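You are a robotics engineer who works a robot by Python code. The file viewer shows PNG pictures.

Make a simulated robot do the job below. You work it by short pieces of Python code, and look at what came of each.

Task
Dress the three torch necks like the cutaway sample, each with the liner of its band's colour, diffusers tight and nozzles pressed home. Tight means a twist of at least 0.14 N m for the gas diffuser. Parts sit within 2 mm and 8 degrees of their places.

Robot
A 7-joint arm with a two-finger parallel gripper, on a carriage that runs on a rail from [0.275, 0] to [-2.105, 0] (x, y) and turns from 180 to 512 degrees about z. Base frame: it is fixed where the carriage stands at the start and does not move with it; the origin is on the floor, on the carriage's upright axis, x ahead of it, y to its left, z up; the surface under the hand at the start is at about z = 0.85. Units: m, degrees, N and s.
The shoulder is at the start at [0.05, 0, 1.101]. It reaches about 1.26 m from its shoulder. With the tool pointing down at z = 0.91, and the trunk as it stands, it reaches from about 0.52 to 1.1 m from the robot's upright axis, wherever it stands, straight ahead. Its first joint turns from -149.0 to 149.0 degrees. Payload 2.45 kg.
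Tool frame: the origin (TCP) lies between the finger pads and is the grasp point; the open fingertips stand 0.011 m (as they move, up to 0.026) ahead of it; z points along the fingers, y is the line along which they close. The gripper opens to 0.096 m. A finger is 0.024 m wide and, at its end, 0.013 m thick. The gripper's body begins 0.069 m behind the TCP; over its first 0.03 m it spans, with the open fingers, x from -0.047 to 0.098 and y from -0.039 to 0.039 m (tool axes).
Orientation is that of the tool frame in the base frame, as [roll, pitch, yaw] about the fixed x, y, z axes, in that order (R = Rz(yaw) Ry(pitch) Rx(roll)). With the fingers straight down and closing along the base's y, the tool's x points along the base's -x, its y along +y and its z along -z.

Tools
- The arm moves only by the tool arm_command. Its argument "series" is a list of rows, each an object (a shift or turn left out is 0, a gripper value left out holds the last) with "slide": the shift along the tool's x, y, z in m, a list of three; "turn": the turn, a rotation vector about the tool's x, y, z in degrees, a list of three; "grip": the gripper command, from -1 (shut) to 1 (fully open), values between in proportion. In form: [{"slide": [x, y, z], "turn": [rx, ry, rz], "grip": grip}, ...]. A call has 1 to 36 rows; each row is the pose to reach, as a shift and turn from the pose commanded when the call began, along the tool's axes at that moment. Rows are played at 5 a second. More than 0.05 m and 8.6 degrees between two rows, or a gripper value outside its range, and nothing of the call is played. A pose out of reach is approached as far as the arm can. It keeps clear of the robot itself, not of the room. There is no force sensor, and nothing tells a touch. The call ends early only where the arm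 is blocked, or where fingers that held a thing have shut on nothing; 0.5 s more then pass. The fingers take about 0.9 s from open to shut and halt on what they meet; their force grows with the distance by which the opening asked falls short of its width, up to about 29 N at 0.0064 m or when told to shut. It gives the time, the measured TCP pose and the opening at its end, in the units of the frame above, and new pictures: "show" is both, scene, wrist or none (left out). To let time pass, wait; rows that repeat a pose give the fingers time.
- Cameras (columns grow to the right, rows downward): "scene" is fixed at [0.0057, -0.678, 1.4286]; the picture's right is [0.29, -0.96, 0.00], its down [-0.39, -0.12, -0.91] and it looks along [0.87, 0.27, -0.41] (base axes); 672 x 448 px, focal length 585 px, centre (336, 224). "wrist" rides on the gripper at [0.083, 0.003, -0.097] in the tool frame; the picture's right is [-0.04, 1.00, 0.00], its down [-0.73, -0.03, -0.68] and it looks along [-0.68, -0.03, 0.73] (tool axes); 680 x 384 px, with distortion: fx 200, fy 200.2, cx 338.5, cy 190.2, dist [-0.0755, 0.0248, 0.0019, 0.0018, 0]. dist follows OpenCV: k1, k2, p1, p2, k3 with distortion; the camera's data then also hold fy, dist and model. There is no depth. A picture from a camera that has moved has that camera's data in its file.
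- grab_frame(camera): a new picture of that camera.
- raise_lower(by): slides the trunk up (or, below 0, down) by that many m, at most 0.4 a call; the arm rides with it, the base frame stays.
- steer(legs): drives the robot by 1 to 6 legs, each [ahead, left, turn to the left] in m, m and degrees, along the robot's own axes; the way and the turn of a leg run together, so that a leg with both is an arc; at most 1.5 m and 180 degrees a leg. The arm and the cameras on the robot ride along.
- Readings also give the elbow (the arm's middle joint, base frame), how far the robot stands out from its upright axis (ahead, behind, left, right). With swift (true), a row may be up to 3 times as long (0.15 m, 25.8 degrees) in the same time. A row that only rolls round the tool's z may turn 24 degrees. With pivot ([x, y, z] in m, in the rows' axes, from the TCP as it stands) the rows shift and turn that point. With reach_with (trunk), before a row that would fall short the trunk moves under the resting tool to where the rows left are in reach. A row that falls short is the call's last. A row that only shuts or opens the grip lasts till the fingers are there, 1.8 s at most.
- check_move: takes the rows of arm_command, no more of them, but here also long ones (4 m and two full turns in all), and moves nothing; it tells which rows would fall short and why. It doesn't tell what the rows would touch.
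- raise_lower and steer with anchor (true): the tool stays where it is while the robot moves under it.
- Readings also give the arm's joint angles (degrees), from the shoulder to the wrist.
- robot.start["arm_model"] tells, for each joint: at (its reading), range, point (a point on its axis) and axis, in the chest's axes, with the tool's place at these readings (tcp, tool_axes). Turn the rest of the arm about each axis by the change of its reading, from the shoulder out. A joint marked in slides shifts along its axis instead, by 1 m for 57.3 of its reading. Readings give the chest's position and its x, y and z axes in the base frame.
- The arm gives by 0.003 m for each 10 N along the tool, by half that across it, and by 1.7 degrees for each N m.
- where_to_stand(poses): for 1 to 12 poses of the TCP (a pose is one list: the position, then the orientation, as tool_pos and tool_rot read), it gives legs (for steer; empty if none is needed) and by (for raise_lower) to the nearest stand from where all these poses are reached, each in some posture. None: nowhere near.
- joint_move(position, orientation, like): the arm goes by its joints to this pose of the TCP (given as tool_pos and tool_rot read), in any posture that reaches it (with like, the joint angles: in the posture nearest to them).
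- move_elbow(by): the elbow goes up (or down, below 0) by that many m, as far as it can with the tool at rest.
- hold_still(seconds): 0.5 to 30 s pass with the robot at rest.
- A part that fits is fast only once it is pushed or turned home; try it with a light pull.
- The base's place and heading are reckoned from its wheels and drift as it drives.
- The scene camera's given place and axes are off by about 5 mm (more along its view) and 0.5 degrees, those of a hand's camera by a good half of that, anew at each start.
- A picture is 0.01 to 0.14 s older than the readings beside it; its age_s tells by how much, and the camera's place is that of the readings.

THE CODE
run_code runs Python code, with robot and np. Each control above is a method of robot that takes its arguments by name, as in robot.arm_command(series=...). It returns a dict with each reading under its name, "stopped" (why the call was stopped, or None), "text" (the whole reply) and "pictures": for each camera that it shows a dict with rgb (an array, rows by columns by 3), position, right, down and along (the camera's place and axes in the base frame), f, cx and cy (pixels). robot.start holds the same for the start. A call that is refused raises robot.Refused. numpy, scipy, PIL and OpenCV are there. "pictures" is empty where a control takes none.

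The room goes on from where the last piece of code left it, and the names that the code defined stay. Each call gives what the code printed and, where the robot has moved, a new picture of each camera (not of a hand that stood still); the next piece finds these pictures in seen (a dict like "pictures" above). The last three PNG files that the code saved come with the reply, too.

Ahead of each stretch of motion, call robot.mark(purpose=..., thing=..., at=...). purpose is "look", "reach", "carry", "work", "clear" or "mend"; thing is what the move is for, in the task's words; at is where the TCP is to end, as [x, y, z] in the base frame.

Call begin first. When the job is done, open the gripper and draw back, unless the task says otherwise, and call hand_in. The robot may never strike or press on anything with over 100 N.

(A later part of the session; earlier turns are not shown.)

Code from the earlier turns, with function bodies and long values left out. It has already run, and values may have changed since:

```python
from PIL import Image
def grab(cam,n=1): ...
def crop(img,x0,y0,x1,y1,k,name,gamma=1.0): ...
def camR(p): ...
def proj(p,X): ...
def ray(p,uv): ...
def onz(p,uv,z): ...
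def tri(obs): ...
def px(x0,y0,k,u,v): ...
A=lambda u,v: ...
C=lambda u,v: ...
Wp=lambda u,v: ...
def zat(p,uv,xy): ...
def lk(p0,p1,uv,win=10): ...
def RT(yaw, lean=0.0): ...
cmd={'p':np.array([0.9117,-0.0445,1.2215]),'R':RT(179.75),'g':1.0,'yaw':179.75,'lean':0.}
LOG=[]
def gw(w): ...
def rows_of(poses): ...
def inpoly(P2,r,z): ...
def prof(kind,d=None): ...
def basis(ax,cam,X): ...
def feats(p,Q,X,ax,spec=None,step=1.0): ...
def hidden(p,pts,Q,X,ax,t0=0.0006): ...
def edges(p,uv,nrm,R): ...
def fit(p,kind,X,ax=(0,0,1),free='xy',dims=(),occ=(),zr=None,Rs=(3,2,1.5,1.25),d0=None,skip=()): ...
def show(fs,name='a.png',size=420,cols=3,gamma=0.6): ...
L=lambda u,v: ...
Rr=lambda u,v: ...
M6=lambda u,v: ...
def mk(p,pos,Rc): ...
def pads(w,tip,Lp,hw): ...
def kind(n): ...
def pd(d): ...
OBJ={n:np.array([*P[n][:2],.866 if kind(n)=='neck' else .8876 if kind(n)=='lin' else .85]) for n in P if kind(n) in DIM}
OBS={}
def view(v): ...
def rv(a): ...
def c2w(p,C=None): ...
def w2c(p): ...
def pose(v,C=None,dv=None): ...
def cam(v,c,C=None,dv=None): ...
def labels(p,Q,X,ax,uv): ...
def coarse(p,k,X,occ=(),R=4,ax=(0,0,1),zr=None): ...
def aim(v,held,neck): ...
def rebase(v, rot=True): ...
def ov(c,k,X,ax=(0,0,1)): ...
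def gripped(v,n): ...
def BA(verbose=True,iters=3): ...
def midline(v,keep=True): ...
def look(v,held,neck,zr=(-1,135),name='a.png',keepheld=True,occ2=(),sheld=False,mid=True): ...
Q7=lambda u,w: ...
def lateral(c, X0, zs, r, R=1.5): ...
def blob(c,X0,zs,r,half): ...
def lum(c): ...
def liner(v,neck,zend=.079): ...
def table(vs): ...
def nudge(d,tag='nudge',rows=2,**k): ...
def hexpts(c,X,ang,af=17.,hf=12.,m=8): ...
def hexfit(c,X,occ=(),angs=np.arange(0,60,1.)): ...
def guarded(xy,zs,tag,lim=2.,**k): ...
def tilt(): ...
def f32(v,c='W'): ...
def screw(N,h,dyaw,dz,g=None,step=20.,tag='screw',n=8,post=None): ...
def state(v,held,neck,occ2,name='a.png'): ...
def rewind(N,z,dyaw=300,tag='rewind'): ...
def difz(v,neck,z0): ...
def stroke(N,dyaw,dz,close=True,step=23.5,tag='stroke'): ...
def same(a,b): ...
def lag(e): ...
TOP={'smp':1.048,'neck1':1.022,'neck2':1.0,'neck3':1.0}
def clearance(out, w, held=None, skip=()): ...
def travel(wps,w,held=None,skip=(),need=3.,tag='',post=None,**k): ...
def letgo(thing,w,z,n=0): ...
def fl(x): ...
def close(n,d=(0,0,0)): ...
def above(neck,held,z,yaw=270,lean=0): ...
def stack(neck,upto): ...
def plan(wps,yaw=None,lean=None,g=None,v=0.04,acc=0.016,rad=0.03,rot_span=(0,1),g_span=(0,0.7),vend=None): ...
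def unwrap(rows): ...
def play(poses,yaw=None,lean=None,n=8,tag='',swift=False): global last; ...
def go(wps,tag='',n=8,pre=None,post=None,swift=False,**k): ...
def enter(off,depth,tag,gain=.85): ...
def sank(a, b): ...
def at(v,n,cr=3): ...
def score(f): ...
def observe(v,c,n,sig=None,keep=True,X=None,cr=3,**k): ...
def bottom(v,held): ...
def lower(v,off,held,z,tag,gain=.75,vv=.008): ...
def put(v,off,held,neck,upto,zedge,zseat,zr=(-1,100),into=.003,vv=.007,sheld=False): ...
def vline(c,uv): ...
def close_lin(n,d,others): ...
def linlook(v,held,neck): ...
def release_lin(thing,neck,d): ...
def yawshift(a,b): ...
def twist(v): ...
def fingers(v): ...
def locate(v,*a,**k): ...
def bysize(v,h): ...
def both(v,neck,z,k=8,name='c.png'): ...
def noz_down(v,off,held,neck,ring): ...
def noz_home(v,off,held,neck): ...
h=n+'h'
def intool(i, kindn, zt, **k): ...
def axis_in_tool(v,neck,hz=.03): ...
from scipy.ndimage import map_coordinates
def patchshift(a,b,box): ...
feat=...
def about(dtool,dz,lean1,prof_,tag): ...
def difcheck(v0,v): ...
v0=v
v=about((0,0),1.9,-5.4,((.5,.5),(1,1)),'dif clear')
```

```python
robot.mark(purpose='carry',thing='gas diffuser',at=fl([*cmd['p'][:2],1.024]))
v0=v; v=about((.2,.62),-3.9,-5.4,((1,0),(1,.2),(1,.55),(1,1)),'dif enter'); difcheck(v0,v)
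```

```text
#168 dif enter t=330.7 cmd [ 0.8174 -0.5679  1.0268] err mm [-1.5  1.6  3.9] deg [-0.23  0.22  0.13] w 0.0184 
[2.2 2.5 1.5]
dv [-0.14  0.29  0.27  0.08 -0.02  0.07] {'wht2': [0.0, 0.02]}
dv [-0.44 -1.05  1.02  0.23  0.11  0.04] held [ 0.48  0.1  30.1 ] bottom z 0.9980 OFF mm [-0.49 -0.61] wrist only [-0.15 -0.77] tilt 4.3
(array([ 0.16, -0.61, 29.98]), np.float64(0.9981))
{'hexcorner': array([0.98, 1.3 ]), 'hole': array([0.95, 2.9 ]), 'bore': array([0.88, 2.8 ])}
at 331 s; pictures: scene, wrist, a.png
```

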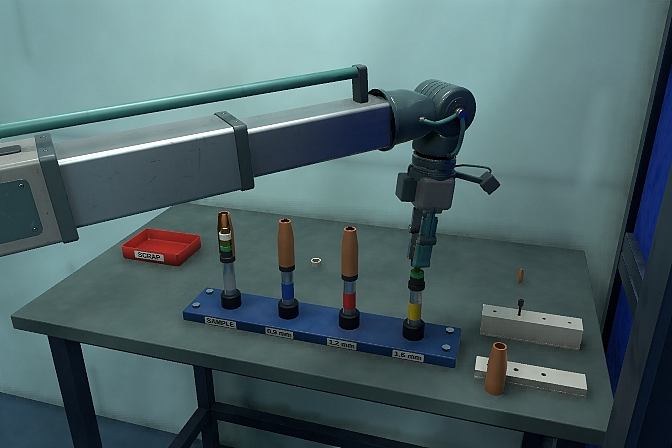

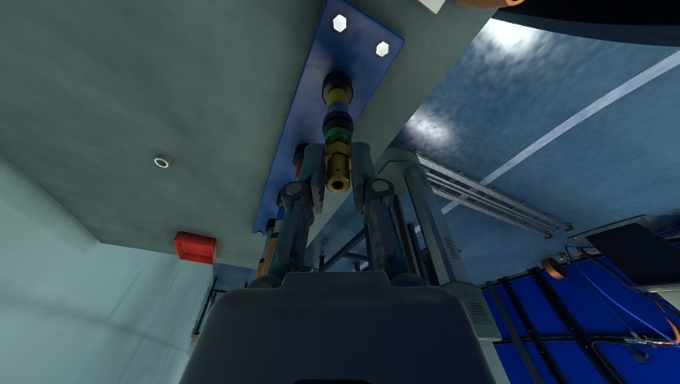

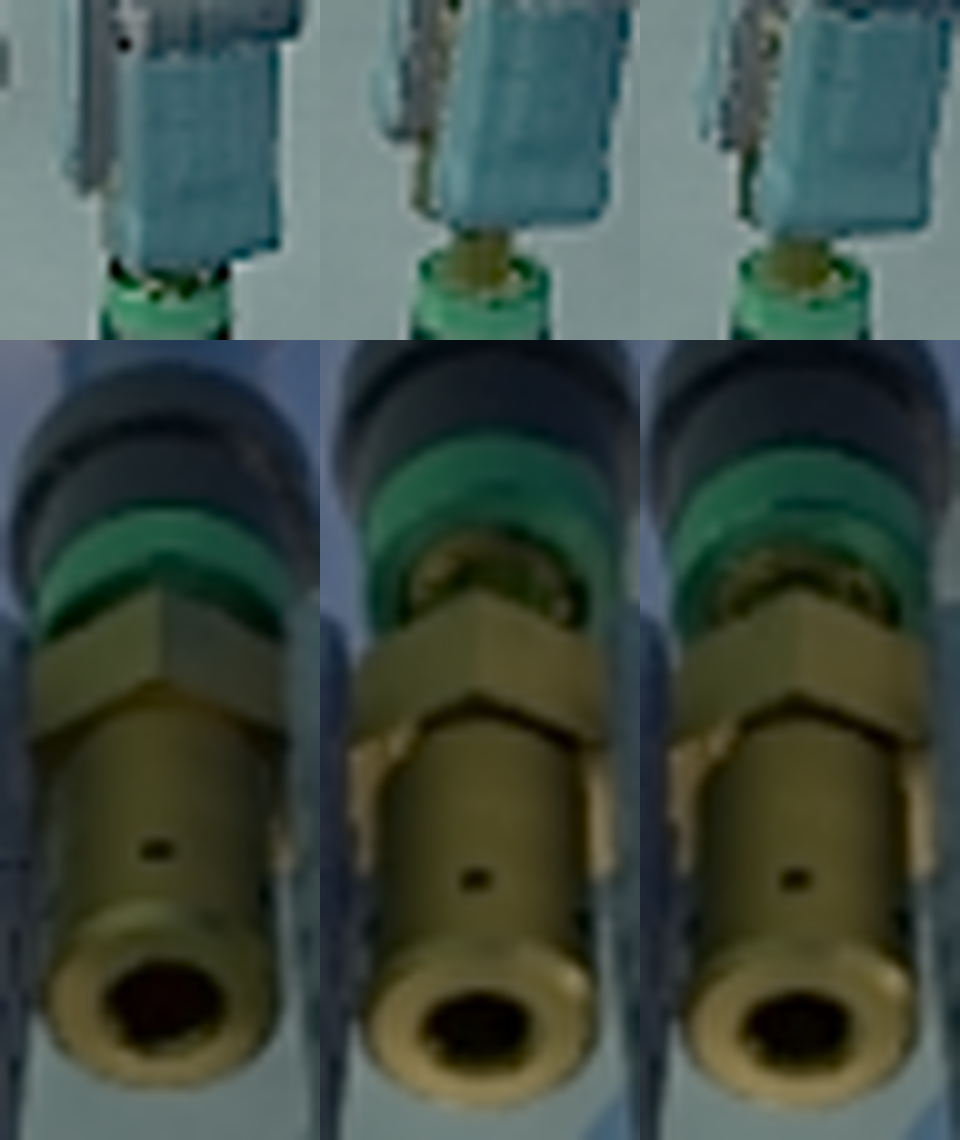

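```python
LOG[v]['W']=grab('wrist',24); LOG[v]['S']=grab('scene',16)
print({k:np.round(patchshift(99,161,b[0]),2) for k,b in feat.items()})
print({k:np.round(patchshift(99,100,b[0]),2) for k,b in feat.items()})
def rel(i,nn,zd):
    N=OBJ[nn]; c=cam(i,'W'); R=RT(np.degrees(np.arctan2(LOG[i]['cR'][1,0],LOG[i]['cR'][0,0]))); out={}; fs=[]
    oc=[fingers(i)]+([('dif',[*N[:2],zd])] if zd else [])
    for nm,kd,z,kw in(('base','neck',N[2],dict(zr=(-1,30))),('ins','ins',.96,dict(zr=(-1,9))),('grn','grn',.9815,dict(occ=oc+[('neck',N)])),('step','neck',N[2],dict(zr=(117,119.5),occ=oc)))+((('dup','dup',zd,dict(occ=[fingers(i)])),) if zd else ()):
        X0=np.array([*N[:2],z]); f=fit(c,kd,X0,free='xy',Rs=(2,1.5,1,1),**kw); out[nm]=np.round((R.T@(f['X']-X0))[:2]*1e3,2); fs.append(f)
    print(i,out); return fs
for i in(154,155,157): rel(i,'neck3',None)
a=rel(160,'neck3',1.0125); rel(163,'neck3',1.0005); rel(166,'neck3',.999); rel(167,'neck3',1.0012); b=rel(v,'neck3',.999)
c_=rel(99,'neck2',.9951); rel(100,'neck2',.9937); rel(101,'neck2',.9937); rel(102,'neck2',.9925); rel(103,'neck2',.9925); rel(107,'neck2',.990)
show([a[2:],b[2:]],'a.png',size=650)
```

```text
{'hexcorner': array([ 0.76, -0.  ]), 'hole': array([ 0.89, -0.  ]), 'bore': array([ 0.94, -0.2 ])}
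{'hexcorner': array([ 0.87, -0.  ]), 'hole': array([0.96, 0.5 ]), 'bore': array([0.93, 0.6 ])}
154 {'base': array([-0.12, -0.12]), 'ins': array([ 0.26, -0.08]), 'grn': array([0.57, 0.11]), 'step': array([-0.43,  0.05])}
155 {'base': array([-0.26, -0.17]), 'ins': array([ 0.42, -0.08]), 'grn': array([ 0.54, -0.15]), 'step': array([-0.32,  0.06])}
157 {'base': array([0.04, 0.02]), 'ins': array([ 0.4 , -0.04]), 'grn': array([0.71, 0.16]), 'step': array([-0.15, -0.1 ])}
160 {'base': array([ 0.45, -0.05]), 'ins': array([1.22, 0.2 ]), 'grn': array([1.57, 0.29]), 'step': array([0.65, 0.16]), 'dup': array([2.09, 0.02])}
163 {'base': array([ 0.18, -0.  ]), 'ins': array([0.78, 0.17]), 'grn': array([1.09, 0.37]), 'step': array([-0.07, -0.42]), 'dup': array([ 0.89, -0.16])}
166 {'base': array([ 0.49, -0.04]), 'ins': array([1.78, 0.3 ]), 'grn': array([1.01, 0.14]), 'step': array([-0.92,  0.29]), 'dup': array([0.68, 0.38])}
167 {'base': array([0.37, 0.05]), 'ins': array([1.46, 0.25]), 'grn': array([1.73, 0.59]), 'step': array([ 0.84, -0.11]), 'dup': array([ 1.23, -0.82])}
168 {'base': array([ 0.4 , -0.03]), 'ins': array([2.06, 0.5 ]), 'grn': array([-0.75, -0.82]), 'step': array([-0.03,  0.65]), 'dup': array([1.89, 0.49])}
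Traceback (most recent call last):
  File "code140", line 12, in <module>
    c_=rel(99,'neck2',.9951); rel(100,'neck2',.9937); rel(101,'neck2',.9937); rel(102,'neck2',.9925); rel(103,'neck2',.9925); rel(107,'neck2',.990)
  File "code140", line 8, in rel
    X0=np.array([*N[:2],z]); f=fit(c,kd,X0,free='xy',Rs=(2,1.5,1,1),**kw); out[nm]=np.round((R.T@(f['X']-X0))[:2]*1e3,2); fs.append(f)
                               ~~~^^^^^^^^^^^^^^^^^^^^^^^^^^^^^^^^^^^^^^^
  File "code8", line 72, in fit
    off,w=edges(p,uv,nrm,R); tg=uv+nrm*off[:,None]
          ~~~~~^^^^^^^^^^^^
  File "code8", line 48, in edges
    x0=max(0,int(q[...,0].min())-6); y0=max(0,int(q[...,1].min())-6); x1=int(q[...,0].max())+7; y1=int(q[...,1].max())+7
                 ~~~~~~~~~~~~^^
ValueError: zero-size array to reduction operation minimum which has no identity
at 331 s; pictures: none, as the robot has not moved
```

```python
def edgerow(i,X,r,half=2.0):
    # offset (mm along the hand's x) of the edge facing the camera of a circle of radius r at X
    c=cam(i,'W'); yw=np.arctan2(LOG[i]['cR'][1,0],LOG[i]['cR'][0,0]); ex=np.array([np.cos(yw),np.sin(yw),0]); an=yw+np.radians(np.linspace(-35,35,29))
    P=np.array(X)+r*np.stack([np.cos(an),np.sin(an),0*an],1); ds=np.linspace(-half,half,41); img=np.asarray(c['rgb'],float); prof_=[]
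    for d_ in ds:
        uv=proj(c,P+ex*d_/1e3); prof_.append([map_coordinates(img[100:200,300:380,k],[uv[:,1]-100,uv[:,0]-300],order=3).mean() if uv[:,1].min()>103 else map_coordinates(img[50:150,300:380,k],[uv[:,1]-50,uv[:,0]-300],order=3).mean() for k in range(3)])
    g=np.abs(np.gradient(np.array(prof_)@[.3,.59,.11])); k=np.argmax(g); w=np.maximum(g-.6*g[k],0); w[np.abs(np.arange(41)-k)>9]=0
    return round(float((w*ds).sum()/w.sum()),2)
for i,nn,zd in((157,'neck3',None),(160,'neck3',1.0125),(161,'neck3',1.0040),(163,'neck3',1.0005),(164,'neck3',.999),(166,'neck3',.999),(167,'neck3',1.0012),(168,'neck3',.999),(97,'neck2',None),(98,'neck2',1.004),(99,'neck2',.9951),(100,'neck2',.9937),(101,'neck2',.9937),(103,'neck2',.9925),(105,'neck2',.9912),(107,'neck2',.990)):
    N=OBJ[nn]; tp,R=pose(i); R0=RT(np.degrees(np.arctan2(R[1,0],R[0,0])))
    o=dict(base=edgerow(i,N,.0178),band=edgerow(i,[*N[:2],.96],.0135),grn=edgerow(i,[*N[:2],.9815]+R0[:,0]*.001,.0103)+1)
    if zd: f=fit(cam(i,'W'),'dup',np.r_[N[:2],zd]+R0[:,0]*.001,free='xy',occ=[fingers(i)],Rs=(2,1.5,1,1)); o['dup']=np.round((R0.T@(f['X']-N))[:2]*1e3,2); o['dup-grn']=round(o['dup'][0]-o['grn'],2)
    print(i,'tcp z %.4f'%tp[2],o)
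print(prof('ins')*1e3,prof('grn')*1e3)
```

```text
157 tcp z 1.0271 {'base': 0.19, 'band': 0.56, 'grn': 0.74}
160 tcp z 1.0425 {'base': 0.6, 'band': 1.32, 'grn': 1.35, 'dup': array([2.19, 0.03]), 'dup-grn': np.float64(0.84)}
161 tcp z 1.0335 {'base': 0.53, 'band': 1.31, 'grn': 1.6800000000000002, 'dup': array([ 1.59, -0.78]), 'dup-grn': np.float64(-0.09)}
163 tcp z 1.0311 {'base': 0.31, 'band': 0.9, 'grn': 1.11, 'dup': array([ 1.01, -0.15]), 'dup-grn': np.float64(-0.1)}
164 tcp z 1.0278 {'base': 0.56, 'band': 1.9, 'grn': 2.74, 'dup': array([2.16, 0.88]), 'dup-grn': np.float64(-0.58)}
166 tcp z 1.0294 {'base': 0.62, 'band': 1.8, 'grn': 2.26, 'dup': array([1.39, 0.39]), 'dup-grn': np.float64(-0.87)}
167 tcp z 1.0309 {'base': 0.49, 'band': 1.6, 'grn': 1.8399999999999999, 'dup': array([ 1.55, -0.82]), 'dup-grn': np.float64(-0.29)}
168 tcp z 1.0280 {'base': 0.62, 'band': 1.86, 'grn': 2.67, 'dup': array([2.19, 0.52]), 'dup-grn': np.float64(-0.48)}
97 tcp z 1.0414 {'base': 0.35, 'band': 0.83, 'grn': 1.43}
98 tcp z 1.0341 {'base': 0.35, 'band': 0.86, 'grn': 1.56, 'dup': array([0.95, 0.7 ]), 'dup-grn': np.float64(-0.61)}
99 tcp z 1.0243 {'base': 0.81, 'band': 1.22, 'grn': 1.81, 'dup': array([2.19, 0.26]), 'dup-grn': np.float64(0.38)}
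100 tcp z 1.0226 {'base': 1.57, 'band': 1.16, 'grn': 1.41, 'dup': array([2.1 , 0.31]), 'dup-grn': np.float64(0.69)}
101 tcp z 1.0241 {'base': 0.19, 'band': 0.16, 'grn': 0.86, 'dup': array([0.68, 0.27]), 'dup-grn': np.float64(-0.18)}
103 tcp z 1.0235 {'base': 0.2, 'band': 0.27, 'grn': 0.98, 'dup': array([0.77, 0.23]), 'dup-grn': np.float64(-0.21)}
105 tcp z 1.0223 {'base': 0.28, 'band': 0.61, 'grn': 1.32, 'dup': array([1.02, 0.23]), 'dup-grn': np.float64(-0.3)}
107 tcp z 1.0213 {'base': 0.13, 'band': 0.47, 'grn': 1.07, 'dup': array([0.65, 0.23]), 'dup-grn': np.float64(-0.42)}
[[ 8.4   0.  ]
 [13.45  0.  ]
 [13.45  8.5 ]
 [10.9   8.5 ]
 [10.9  20.5 ]
 [ 8.4  20.5 ]] [[ 6.85  0.  ]
 [10.25  0.  ]
 [10.25  6.4 ]
 [ 6.85  6.4 ]]
at 331 s; pictures: none, as the robot has not moved
```

```python
def hexedge(i,X,dz,rng,col,half=2.5,AF=.0188):
    c=cam(i,'W'); yw=np.arctan2(LOG[i]['cR'][1,0],LOG[i]['cR'][0,0]); ex=np.array([np.cos(yw),np.sin(yw),0]); rc=AF/np.sqrt(3); out=[]; img=np.asarray(c['rgb'],float)[100:200,300:380]
    for s in(1,-1):
        A=rc*ex; B=rc*np.array([np.cos(yw+s*np.pi/3),np.sin(yw+s*np.pi/3),0]); P=np.array(X)+[0,0,dz]+A+np.linspace(*rng,15)[:,None]*(B-A); ds=np.linspace(-half,half,51); pr=[]
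        for d_ in ds:
            uv=proj(c,P+ex*d_/1e3); pr.append([map_coordinates(img[...,k],[uv[:,1]-100,uv[:,0]-300],order=3).mean() for k in range(3)])
        g=-np.gradient(np.array(pr)@col); k=np.argmax(g); w=np.maximum(g-.5*g[k],0); w[np.abs(np.arange(51)-k)>10]=0; out.append((w*ds).sum()/w.sum())
    return np.array(out)
for i,nn,zd in((160,'neck3',1.0125),(161,'neck3',1.0040),(162,'neck3',.9986),(163,'neck3',1.0005),(164,'neck3',.9989),(166,'neck3',.9989),(167,'neck3',1.0011),(168,'neck3',.9989),(98,'neck2',1.004),(99,'neck2',.9944),(100,'neck2',.9930),(101,'neck2',.9930),(102,'neck2',.9918),(103,'neck2',.9918),(105,'neck2',.9905),(107,'neck2',.9893)):
    N=OBJ[nn]; tp,R=pose(i); R0=RT(np.degrees(np.arctan2(R[1,0],R[0,0]))); X=np.r_[N[:2],zd]+R0[:,0]*.001
    band=edgerow(i,[*N[:2],.96]+R0[:,0]*.001,.0135)+1; grn=edgerow(i,[*N[:2],.9815]+R0[:,0]*.0015,.0103)+1.5
    hb_=hexedge(i,X,0,(.55,.9),[1,0,0])+1; ht=hexedge(i,X,.0115,(.1,.8),[-1,0,0])+1
    print(i,'band %.2f grn %.2f'%(band,grn),'hex bottom',np.round(hb_,2),'hex top',np.round(ht,2),' bottom-grn %.2f top-grn %.2f top-bottom %.2f'%(hb_.mean()-grn,ht.mean()-grn,ht.mean()-hb_.mean()))
Image.fromarray(np.hstack([crop(LOG[i]['W']['rgb'],322,120,354,196,14,None,0.6) for i in(161,168,101)])).save('a.png')
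```

```text
160 band 1.32 grn 1.35 hex bottom [3.4  2.88] hex top [2.01 1.84]  bottom-grn 1.79 top-grn 0.58 top-bottom -1.21
161 band 1.31 grn 1.68 hex bottom [1.98 3.  ] hex top [1.67 0.67]  bottom-grn 0.81 top-grn -0.51 top-bottom -1.32
162 band 2.14 grn 2.58 hex bottom [1.54 1.81] hex top [0.64 1.06]  bottom-grn -0.90 top-grn -1.73 top-bottom -0.83
163 band 0.90 grn 1.11 hex bottom [2.23 2.08] hex top [1.5  1.31]  bottom-grn 1.04 top-grn 0.29 top-bottom -0.75
164 band 2.30 grn 2.80 hex bottom [1.28 2.15] hex top [-1.44  2.02]  bottom-grn -1.09 top-grn -2.51 top-bottom -1.42
166 band 1.94 grn 2.26 hex bottom [0.63 1.05] hex top [3.35 0.82]  bottom-grn -1.42 top-grn -0.17 top-bottom 1.24
167 band 1.60 grn 1.84 hex bottom [1.38 0.41] hex top [1.26 0.39]  bottom-grn -0.95 top-grn -1.02 top-bottom -0.07
168 band 2.18 grn 2.68 hex bottom [1.45 2.03] hex top [-1.39  1.89]  bottom-grn -0.94 top-grn -2.43 top-bottom -1.49
98 band 0.86 grn 1.56 hex bottom [1.29 1.69] hex top [0.63 1.33]  bottom-grn -0.07 top-grn -0.58 top-bottom -0.51
99 band 1.22 grn 1.81 hex bottom [1.75 1.98] hex top [1.49 1.75]  bottom-grn 0.06 top-grn -0.19 top-bottom -0.24
100 band 1.16 grn 1.41 hex bottom [1.49 1.7 ] hex top [1.07 1.45]  bottom-grn 0.18 top-grn -0.15 top-bottom -0.33
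101 band 0.16 grn 0.86 hex bottom [0.28 0.53] hex top [-0.04  0.1 ]  bottom-grn -0.45 top-grn -0.83 top-bottom -0.38
102 band -0.23 grn -0.07 hex bottom [-0.07  0.19] hex top [-0.35 -0.08]  bottom-grn 0.13 top-grn -0.14 top-bottom -0.27
103 band 0.27 grn 0.98 hex bottom [0.35 0.62] hex top [-0.04 -0.24]  bottom-grn -0.50 top-grn -1.12 top-bottom -0.62
105 band 0.61 grn 1.32 hex bottom [0.51 0.81] hex top [0.21 0.05]  bottom-grn -0.66 top-grn -1.19 top-bottom -0.53
107 band 0.47 grn 1.07 hex bottom [0.25 0.5 ] hex top [-0.02 -0.05]  bottom-grn -0.70 top-grn -1.11 top-bottom -0.41
at 331 s; pictures: a.png
```

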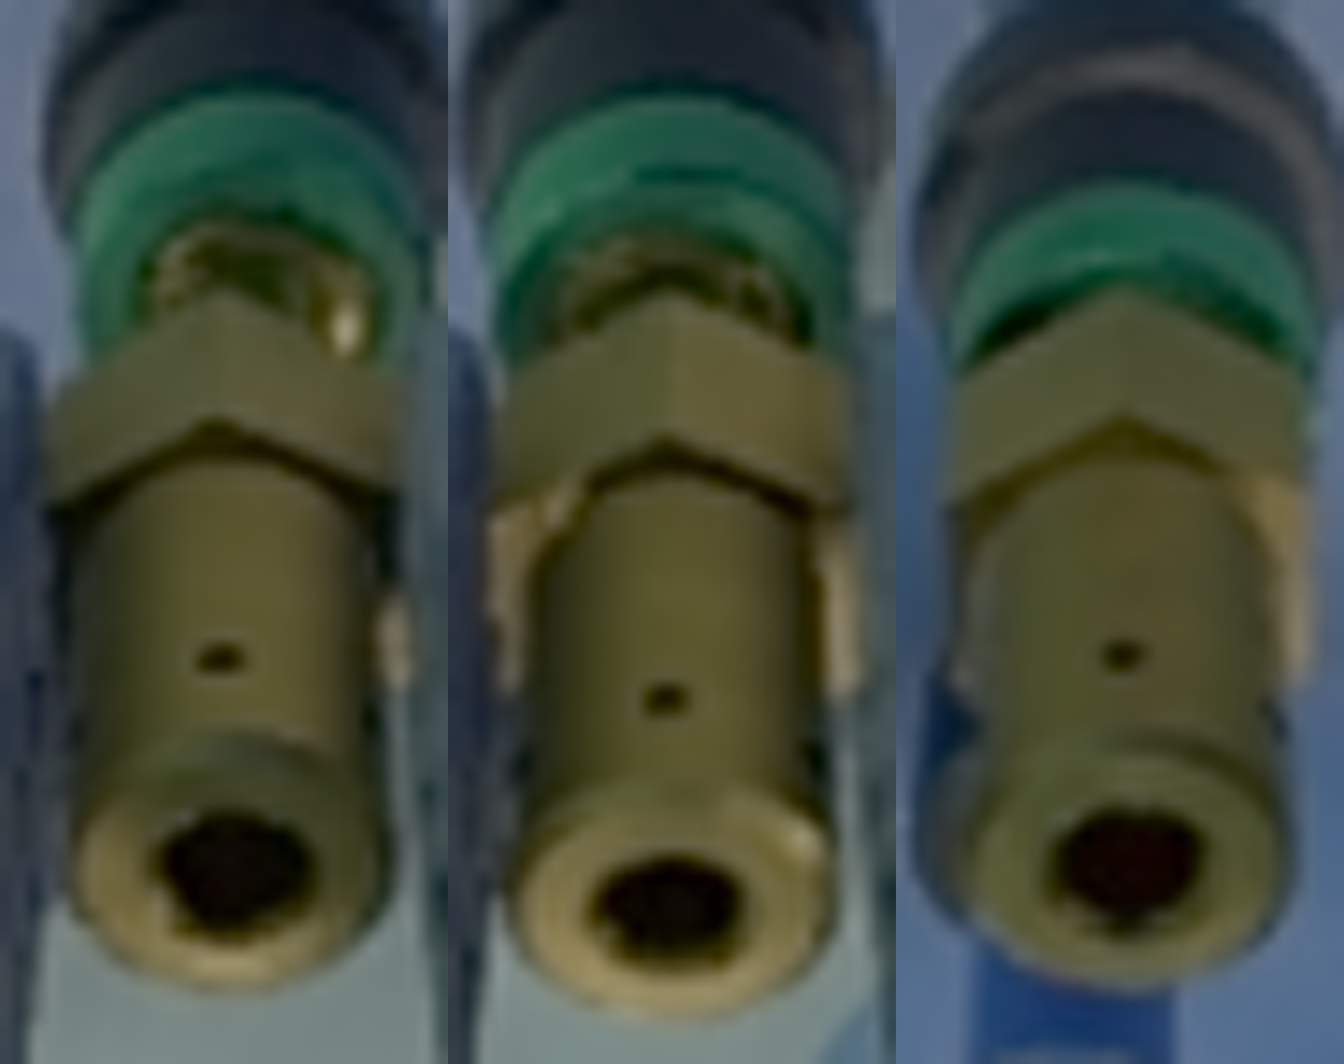

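```python
def hop(dtool,zs,fxs,tag):
    D=RT(cmd['yaw'])@np.r_[np.array(dtool)/1e3,0]; p0=cmd['p'].copy()
    play([(p0+D*f+[0,0,z/1e3],cmd['R'].copy(),None) for z,f in zip(zs,fxs)],tag=tag); return len(LOG)-1
robot.mark(purpose='mend',thing='gas diffuser',at=fl(cmd['p']))
v0=v; v=hop((1.0,-.35),(2.5,4.0,4.0,3.0,1.6,0),(0,.7,1,1,1,1),'dif re-enter'); difcheck(v0,v)
def botoff(i,zd):
    N=OBJ['neck3']; R0=RT(cmd['yaw']); X=np.r_[N[:2],zd]+R0[:,0]*.001
    grn=edgerow(i,[*N[:2],.9815]+R0[:,0]*.0015,.0103)+1.5; hb_=hexedge(i,X,0,(.55,.9),[1,0,0])+1; return round(hb_.mean()-grn,2)
print('bottom-grn if caught',botoff(v,.9989),'if in',botoff(v,.9972))
```

```text
#169 dif re-enter t=332.3 cmd [ 0.8181 -0.5686  1.0268] err mm [-1.   0.4  1.9] deg [-0.14  0.26  0.13] w 0.0184 
[1.5 1.3 4.2]
dv [-0.29 -0.06 -0.28 -0.06  0.08  0.04] {'wht2': [0.0, -0.02]}
dv [ 0.18 -1.5   0.23  0.12  0.24  0.12] held [ 0.49  0.1  30.1 ] bottom z 0.9972 OFF mm [ 0.89 -1.83] wrist only [ 1.23 -1.8 ] tilt 0.0
(array([-1.55,  0.03, 30.15]), np.float64(0.9974))
{'hexcorner': array([0.98, 1.3 ]), 'hole': array([0.96, 3.  ]), 'bore': array([0.88, 2.9 ])}
bottom-grn if caught 1.35 if in 0.63
at 332 s; pictures: scene, wrist, a.png
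```

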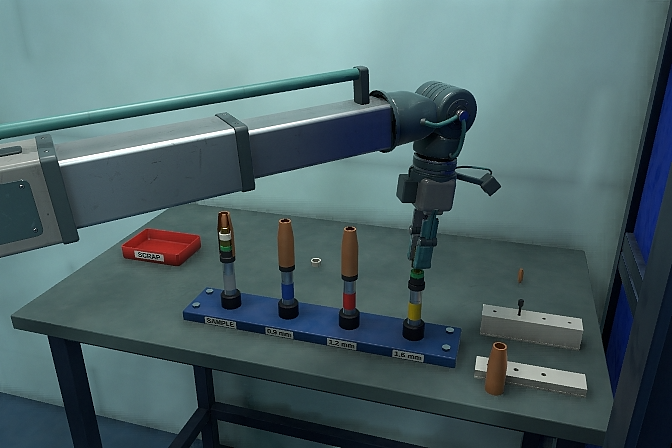

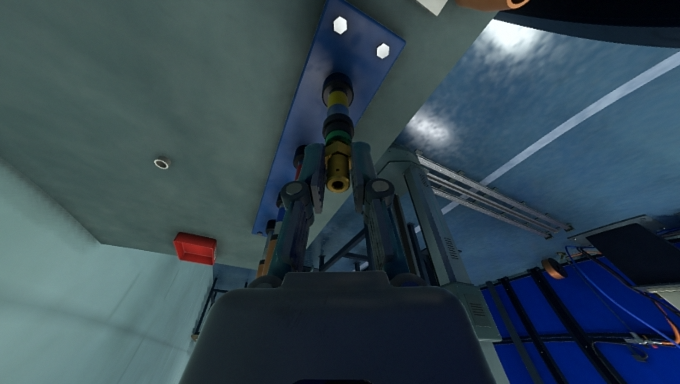

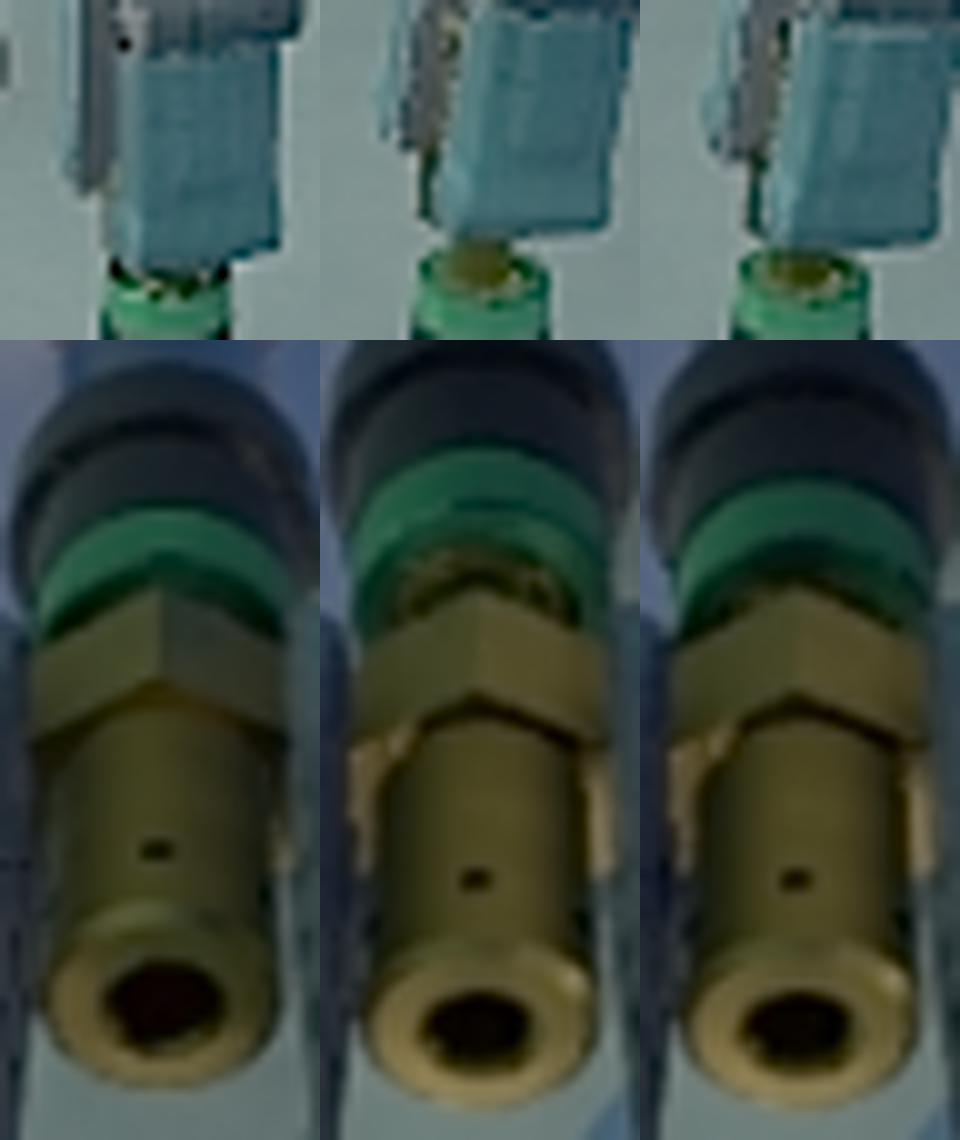

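```python
Nc=np.array([.8163,-.5662]); p0=cmd['p'].copy(); R0=cmd['R'].copy(); p1=p0+RT(298)@[-.0003,0,.0028]; p2=np.array([*Nc,1.0243])
robot.mark(purpose='mend',thing='gas diffuser',at=fl(p2))
rows=[((p0+p1)/2,R0,None),(p1,R0,None),(p1,R0,gw(.030)),((p1+p2)/2,RT(298,-2.7),None),(p2,RT(298,0),None)]
play(rows,298,0.,tag='dif set, straighten'); v=len(LOG)-1; TOP['neck3']=1.027
z,a=difz(v,'neck3',.9944)
N=OBJ['neck3']; tp,R=pose(v); f=fit(cam(v,'W'),'dup',[*N[:2],.9944],free='xy',occ=[fingers(v)],Rs=(2,1.5,1,1)); print('in tool',np.round(R.T@(f['X']-tp)*1e3,2),axis_in_tool(v,'neck3'),botoff(v,.9944))
u,w_=proj(cam(v,'S'),[*N[:2],1.0]).astype(int)
Image.fromarray(np.vstack([crop(LOG[v]['S']['rgb'],u-24,w_-20,u+24,w_+14,10,None,0.55),crop(LOG[v]['W']['rgb'],314,116,362,196,10,None,0.7)])).save('a.png')
```

```text
#170 dif set, straighten t=333.9 cmd [ 0.8163 -0.5662  1.0243] err mm [-0.6  1.2  2.1] deg [0.09 0.05 0.  ] w 0.0296 
dv [-0.24  0.63  0.59  0.17 -0.06  0.14] {'wht2': [0.01, 0.05]}
dif z 0.9932 dx 0.11 hex 18.0 pads 28 dv [ 0.18 -0.89  1.1   0.4   0.13  0.19]
in tool [ 0.56 -0.05 31.13] (array([-0.75, -0.06, 30.  ]), np.float64(0.9955)) -0.07
at 334 s; pictures: scene, wrist, b.png, a.png
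```

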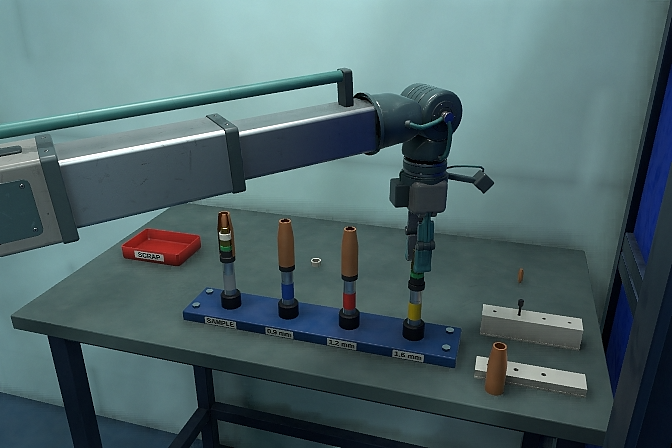

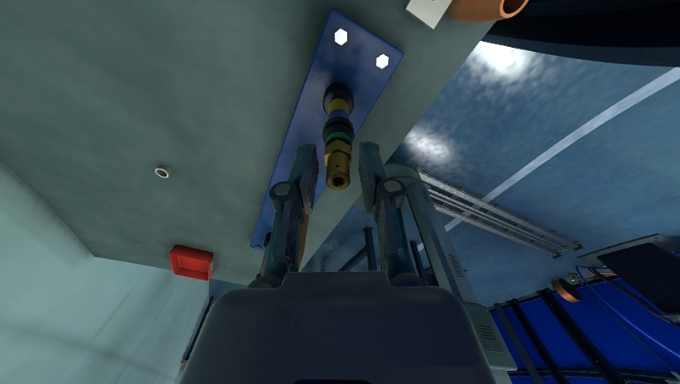

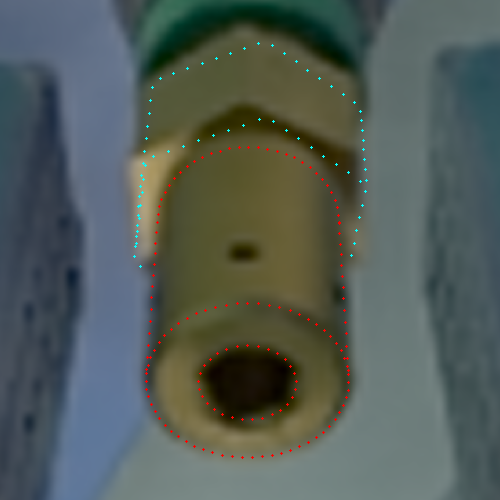

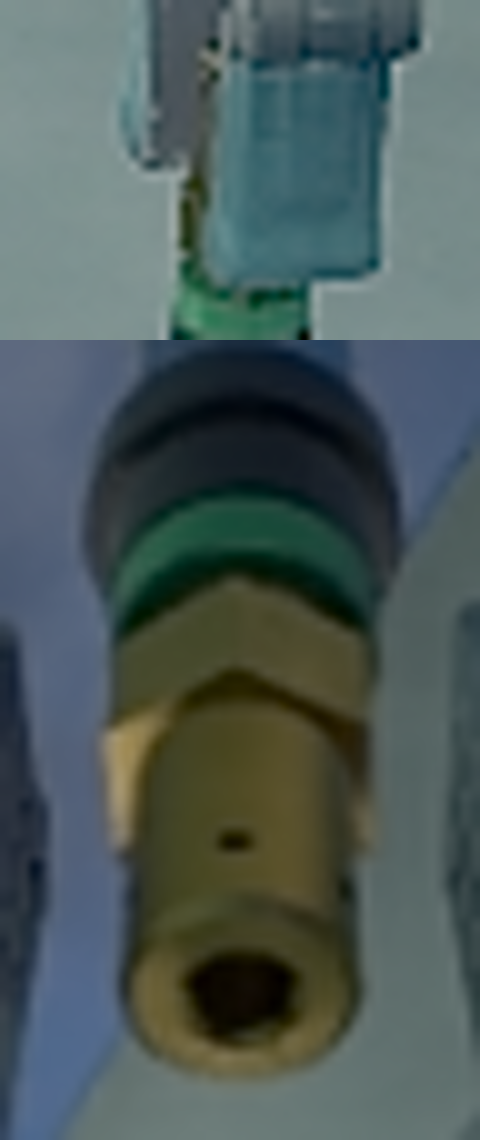

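```python
for k in [k for k in OBS if k[0] in range(160,171) and k[2]=='axs']: OBS.pop(k)
BA(False,3); print(OBJ['neck3'])
robot.mark(purpose='work',thing='gas diffuser',at=fl([*Nc,1.020]))
cmdp=cmd['p'].copy()
def stroke2(dyaw,dz0,dz,step=23.5):
    y0=cmd['yaw']; p0=cmd['p'].copy(); m=int(np.ceil(abs(dyaw)/step))
    out=[(p0,RT(y0),-1)]+[(p0+[0,0,dz0+dz*i/m],RT(y0+dyaw*i/m),None) for i in range(1,m+1)]
    e=play(out,y0+dyaw,0.,8,'screw'); print('  tilt',tilt(),'lag',round(lag(e),2),e['r']['joint angles']); return e
e=stroke2(-329,-.0005,-.0012)
assert abs(lag(e))<.6 and e['w']<.0195
e=rewind(Nc,1.0232); v=len(LOG)-1; z,a=difz(v,'neck3',.9932); print([botoff(v,zz) for zz in(.9944,.9930)])
```

```text
[ 0.8163 -0.566   0.8695]
#171 screw t=337.9 cmd [ 0.8163 -0.5662  1.0226] err mm [-0.4  0.3  1.7] deg [-0.05 -0.09 -0.3 ] w 0.0186 
  tilt 3.6 lag -0.2 [45.2, 93.4, 9.6, 9.6, 0.1, -93.4, 166.0]
#172 rewind t=341.5 cmd [ 0.8163 -0.5662  1.0232] err mm [-0.5  0.3  0.9] deg [0.11 0.3  0.  ] w 0.0296 
dv [-0.24  0.22  0.07  0.04  0.02  0.07] {'wht2': [0.01, 0.01]}
dif z 0.9923 dx -0.56 hex 6.0 pads -1 dv [ 0.14 -0.29  0.29  0.12  0.1   0.12]
[np.float64(0.53), np.float64(-0.24)]
at 341 s; pictures: scene, wrist, b.png
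```

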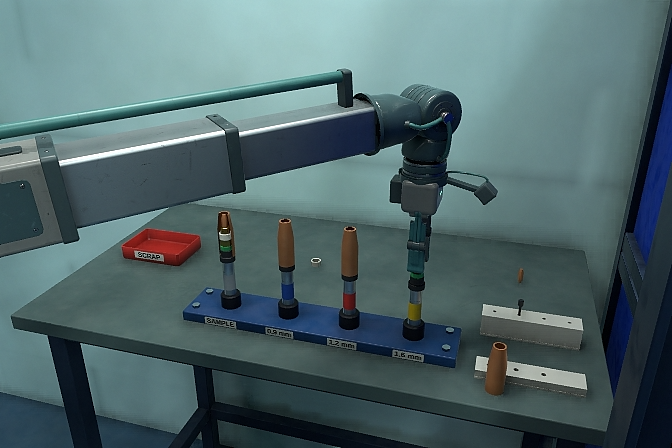

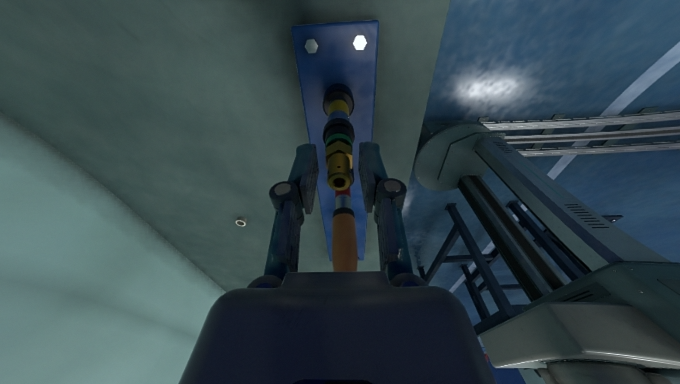

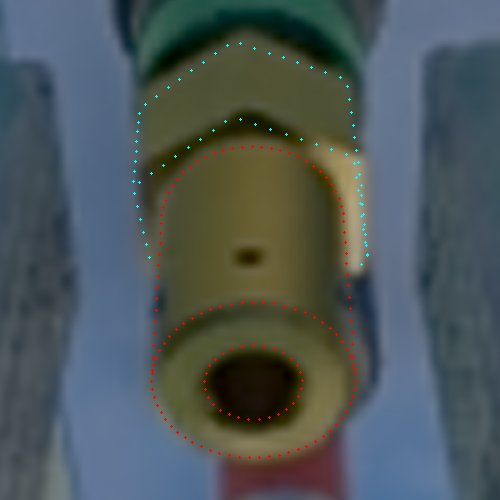

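```python
for zr_,zd in((1.0222,.9918),(1.0212,.9905)):
    e=stroke(Nc,-300,-.0012); assert abs(lag(e))<.6 and e['w']<.0195
    e=rewind(Nc,zr_); v=len(LOG)-1; z,a=difz(v,'neck3',zd); print('bottom-grn',botoff(v,zd))
```

```text
#173 stroke t=345.3 cmd [ 0.8163 -0.5662  1.022 ] err mm [-1.   0.7  2.3] deg [ 0.14  0.03 -0.1 ] w 0.0183 
  tilt 2.1 chest yaw -0.0044 j [45.3, 93.3, 9.6, 9.6, 0.2, -93.4, 165.6] roll lag 0.1
#174 rewind t=349.1 cmd [ 0.8163 -0.5662  1.0222] err mm [-1.5  0.4  2. ] deg [0.1 0.1 0. ] w 0.0298 
dv [-0.38  0.41  0.17  0.08  0.02  0.13] {'wht2': [0.01, 0.02]}
dif z 0.9918 dx -0.18 hex 48.0 pads -1 dv [-0.42 -0.24  0.47  0.16  0.09  0.14]
bottom-grn -0.37
#175 stroke t=352.9 cmd [ 0.8163 -0.5662  1.021 ] err mm [-0.3  0.8  2.1] deg [-0.03  0.14  0.  ] w 0.0185 
  tilt 0.0 chest yaw -0.0043 j [45.2, 93.3, 9.6, 9.6, 0.0, -93.2, 165.7] roll lag 0.1
#176 rewind t=356.5 cmd [ 0.8163 -0.5662  1.0212] err mm [-0.4  0.7  2.1] deg [0.1 0.1 0. ] w 0.0298 
dv [-0.14  0.2   0.12  0.04 -0.    0.06] {'wht2': [0.0, 0.01]}
dif z 0.9903 dx -0.15 hex 6.0 pads -1 dv [ 0.11 -0.09  0.2   0.08  0.03  0.1 ]
bottom-grn -0.51
at 356 s; pictures: scene, wrist, b.png
```

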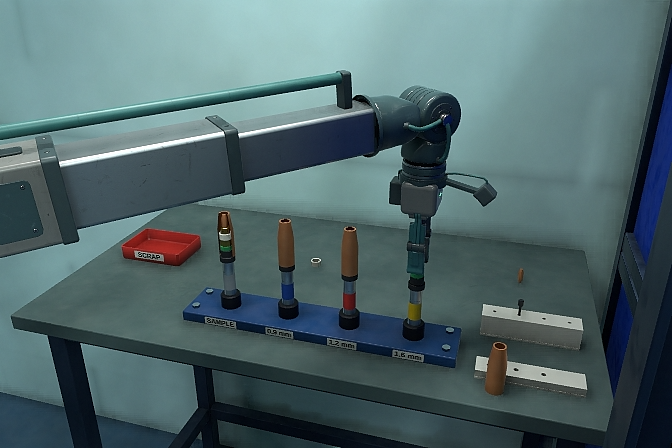

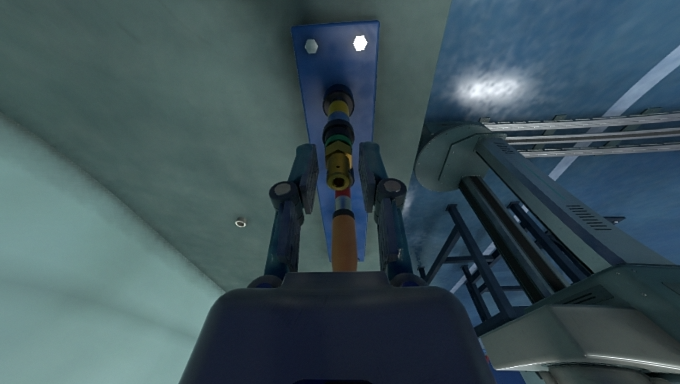

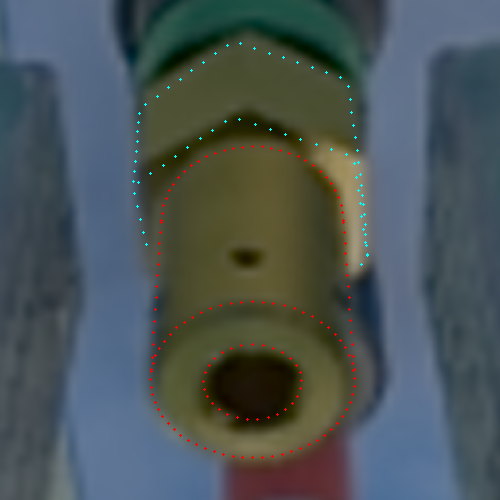

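```python
e=stroke(Nc,-300,-.0012); assert abs(lag(e))<.6 and e['w']<.0195
e=rewind(Nc,1.0203); v=len(LOG)-1; z,a=difz(v,'neck3',.9893); print('bottom-grn',botoff(v,.9893))
for i,e_ in enumerate(LOG[:95]):
    if e_['tag'] in('screw','stroke','rewind') or 'tight' in e_['tag'] or 'screw' in e_['tag']:
        yw=np.degrees(np.arctan2(e_['cR'][1,0],e_['cR'][0,0])); print(i,e_['tag'],round(yw,1),e_['w'],e_['r']['joint angles'][6],round((180-e_['r']['joint angles'][0]-e_['r']['joint angles'][6]-yw+180)%360-180,2))
```

```text
#177 stroke t=360.3 cmd [ 0.8163 -0.5662  1.02  ] err mm [-1.   0.9  1.6] deg [-0.19 -0.12 -0.2 ] w 0.0184 
  tilt 0.0 chest yaw -0.0043 j [45.2, 93.2, 9.5, 9.5, 0.0, -93.1, 165.9] roll lag -0.1
#178 rewind t=364.1 cmd [ 0.8163 -0.5662  1.0203] err mm [-0.7  0.8  1.7] deg [-0.  -0.1  0.2] w 0.0294 
dv [-0.22  0.45  0.36  0.11 -0.03  0.11] {'wht2': [0.01, 0.04]}
dif z 0.9892 dx -0.08 hex 49.0 pads -1 dv [ 0.32 -0.02  0.26  0.12 -0.05  0.23]
bottom-grn -0.66
31 screw -170.0 0.0188 -41.6 0.0
32 screw -18.0 0.0188 166.2 0.2
34 rewind -78.0 0.0295 -133.7 0.2
35 stroke -18.0 0.0185 166.4 0.0
36 rewind -78.0 0.0296 -133.7 0.2
37 stroke -18.0 0.0185 166.5 0.0
38 rewind -78.0 0.0298 -133.7 0.2
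39 stroke 72.0 0.0186 76.2 0.2
40 stroke -18.0 0.0186 166.7 -0.2
41 rewind -78.0 0.0296 -133.9 0.4
42 stroke 172.0 0.0183 -23.8 0.3
43 stroke 144.0 0.0183 4.6 -0.1
44 stroke 116.0 0.0183 32.3 0.1
45 stroke 88.0 0.0183 60.1 0.3
46 stroke 60.0 0.0183 88.3 0.1
47 stroke 32.0 0.0185 115.5 0.9
at 364 s; pictures: scene, wrist, b.png
```

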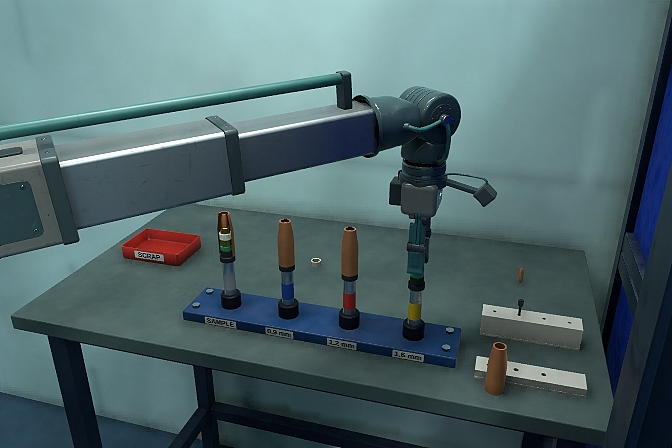

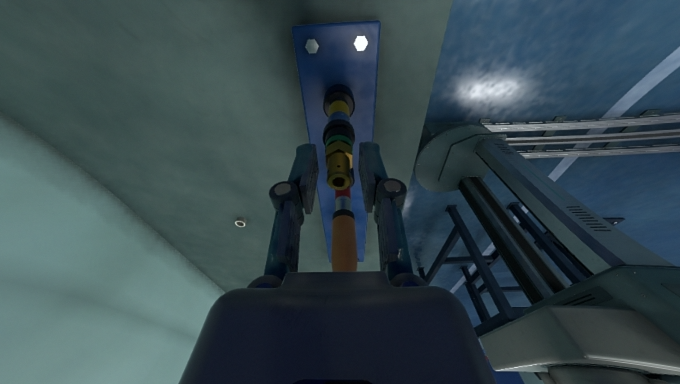

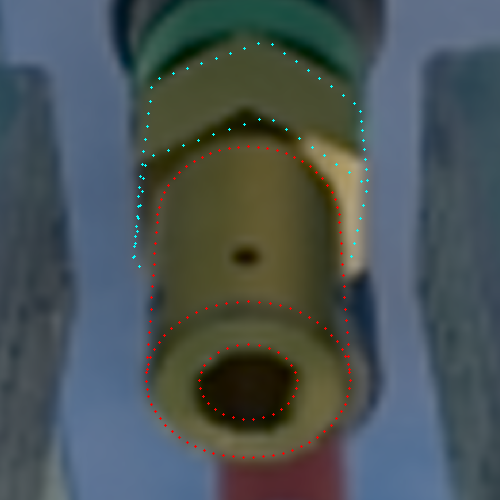

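```python
e=stroke(Nc,-195,-.0008); print(e['w'])
tot=195
while lag(e)<.55 and e['w']<.0191 and tot<280:
    e=stroke(Nc,-23.5,-.0001,close=False,step=12); tot+=23.5
print(tot); v=len(LOG)-1
Image.fromarray(np.hstack([crop(LOG[i]['W']['rgb'],318,120,358,196,10,None,0.6) for i in(v-1,v,113)])).save('a.png')
```

```text
#179 stroke t=367.1 cmd [ 0.8163 -0.5662  1.0195] err mm [-1.2  1.2  1.8] deg [ 0.   0.  -0.1] w 0.0185 
  tilt 2.2 chest yaw -0.0044 j [45.2, 93.2, 9.6, 9.6, 0.0, -93.3, 60.6] roll lag 0.2
0.0185
#180 stroke t=368.0 cmd [ 0.8163 -0.5662  1.0194] err mm [-1.1  1.2  1.8] deg [ 0.06  0.08 -0.  ] w 0.0185 
  tilt 2.9 chest yaw -0.0043 j [45.2, 93.1, 9.6, 9.6, 0.0, -93.2, 84.2] roll lag 0.1
#181 stroke t=369.0 cmd [ 0.8163 -0.5662  1.0193] err mm [-0.9  1.2  1.8] deg [0.09 0.05 0.5 ] w 0.0185 
  tilt 0.0 chest yaw -0.0042 j [45.2, 93.2, 9.6, 9.6, 0.0, -93.3, 107.1] roll lag 0.7
242.0
at 369 s; pictures: scene, wrist, a.png
```

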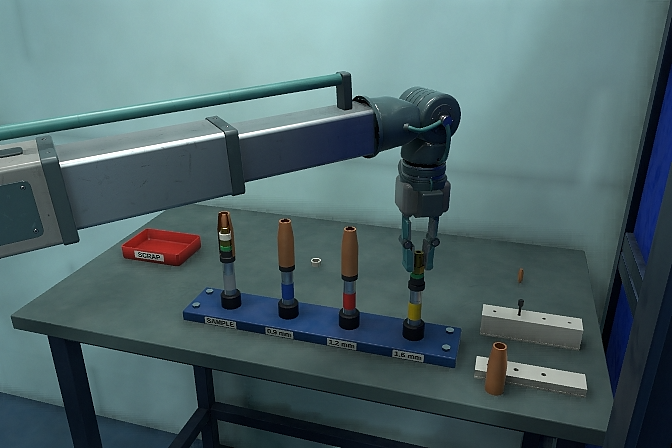

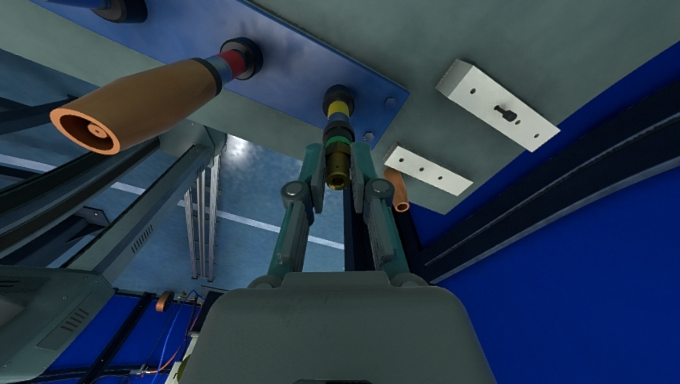

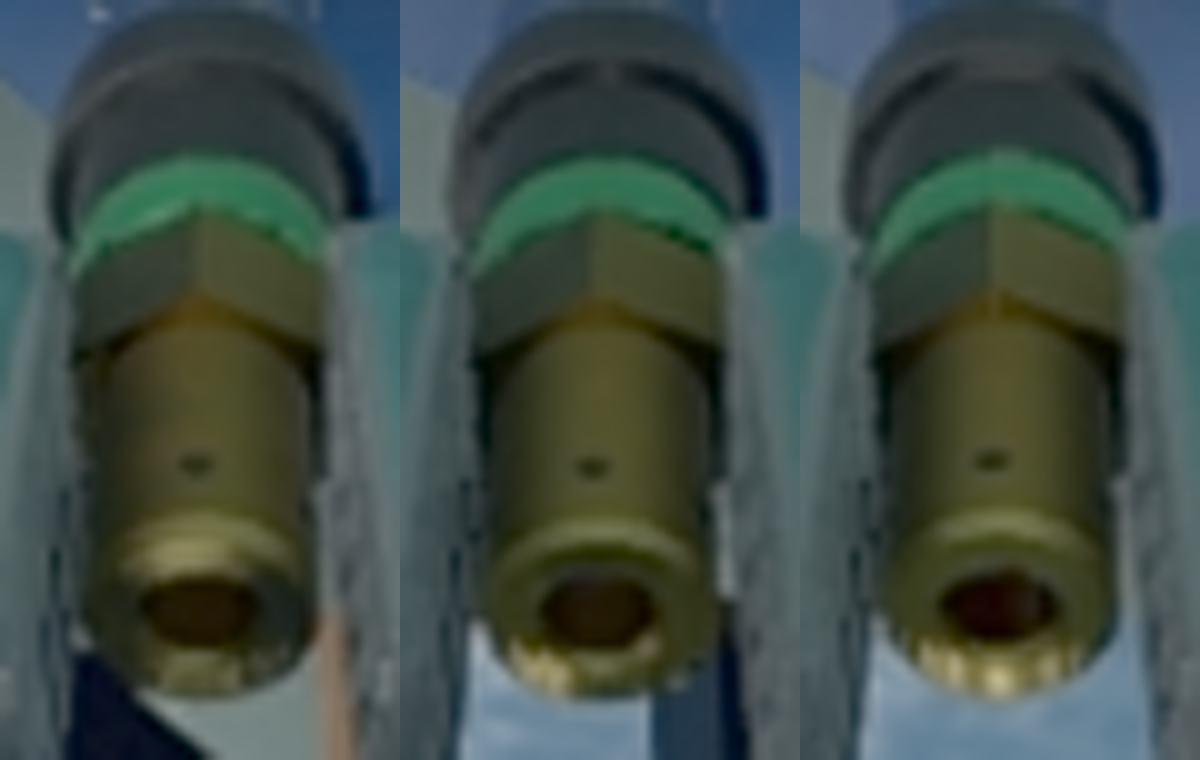

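```python
e=stroke(Nc,-4,0,close=False); va=len(LOG)-1
e=letgo('gas diffuser',.036,1.078,n=8); v=len(LOG)-1; print('lag',round(lag(e),2),'spring-back',yawshift(va,v),'neck2',yawshift(113,114))
z,a=difz(v,'neck3',.9885); TOP['neck3']=1.022; print(cmd['yaw'])
```

```text
#182 stroke t=369.6 cmd [ 0.8163 -0.5662  1.0193] err mm [-0.8  1.2  1.8] deg [0.09 0.04 0.5 ] w 0.0185 
  tilt 0.0 chest yaw -0.0043 j [45.2, 93.2, 9.6, 9.6, 0.0, -93.3, 111.1] roll lag 0.7
#183 let go t=370.4 cmd [ 0.8163 -0.5662  1.0193] err mm [-0.9  1.1  1.9] deg [ 0.09  0.04 -0.2 ] w 0.0358 
lag 0.1 spring-back [-0.05  0.02 -0.63] neck2 [-0.03  0.01 -0.53]
dv [0. 0. 0. 0. 0. 0.] {}
dif z 0.9913 dx 2.68 hex 56.0 pads -7.0 dv [ 0.   -1.03 -0.4   0.47  0.08 -0.  ]
23.0
at 370 s; pictures: scene, wrist, b.png
```

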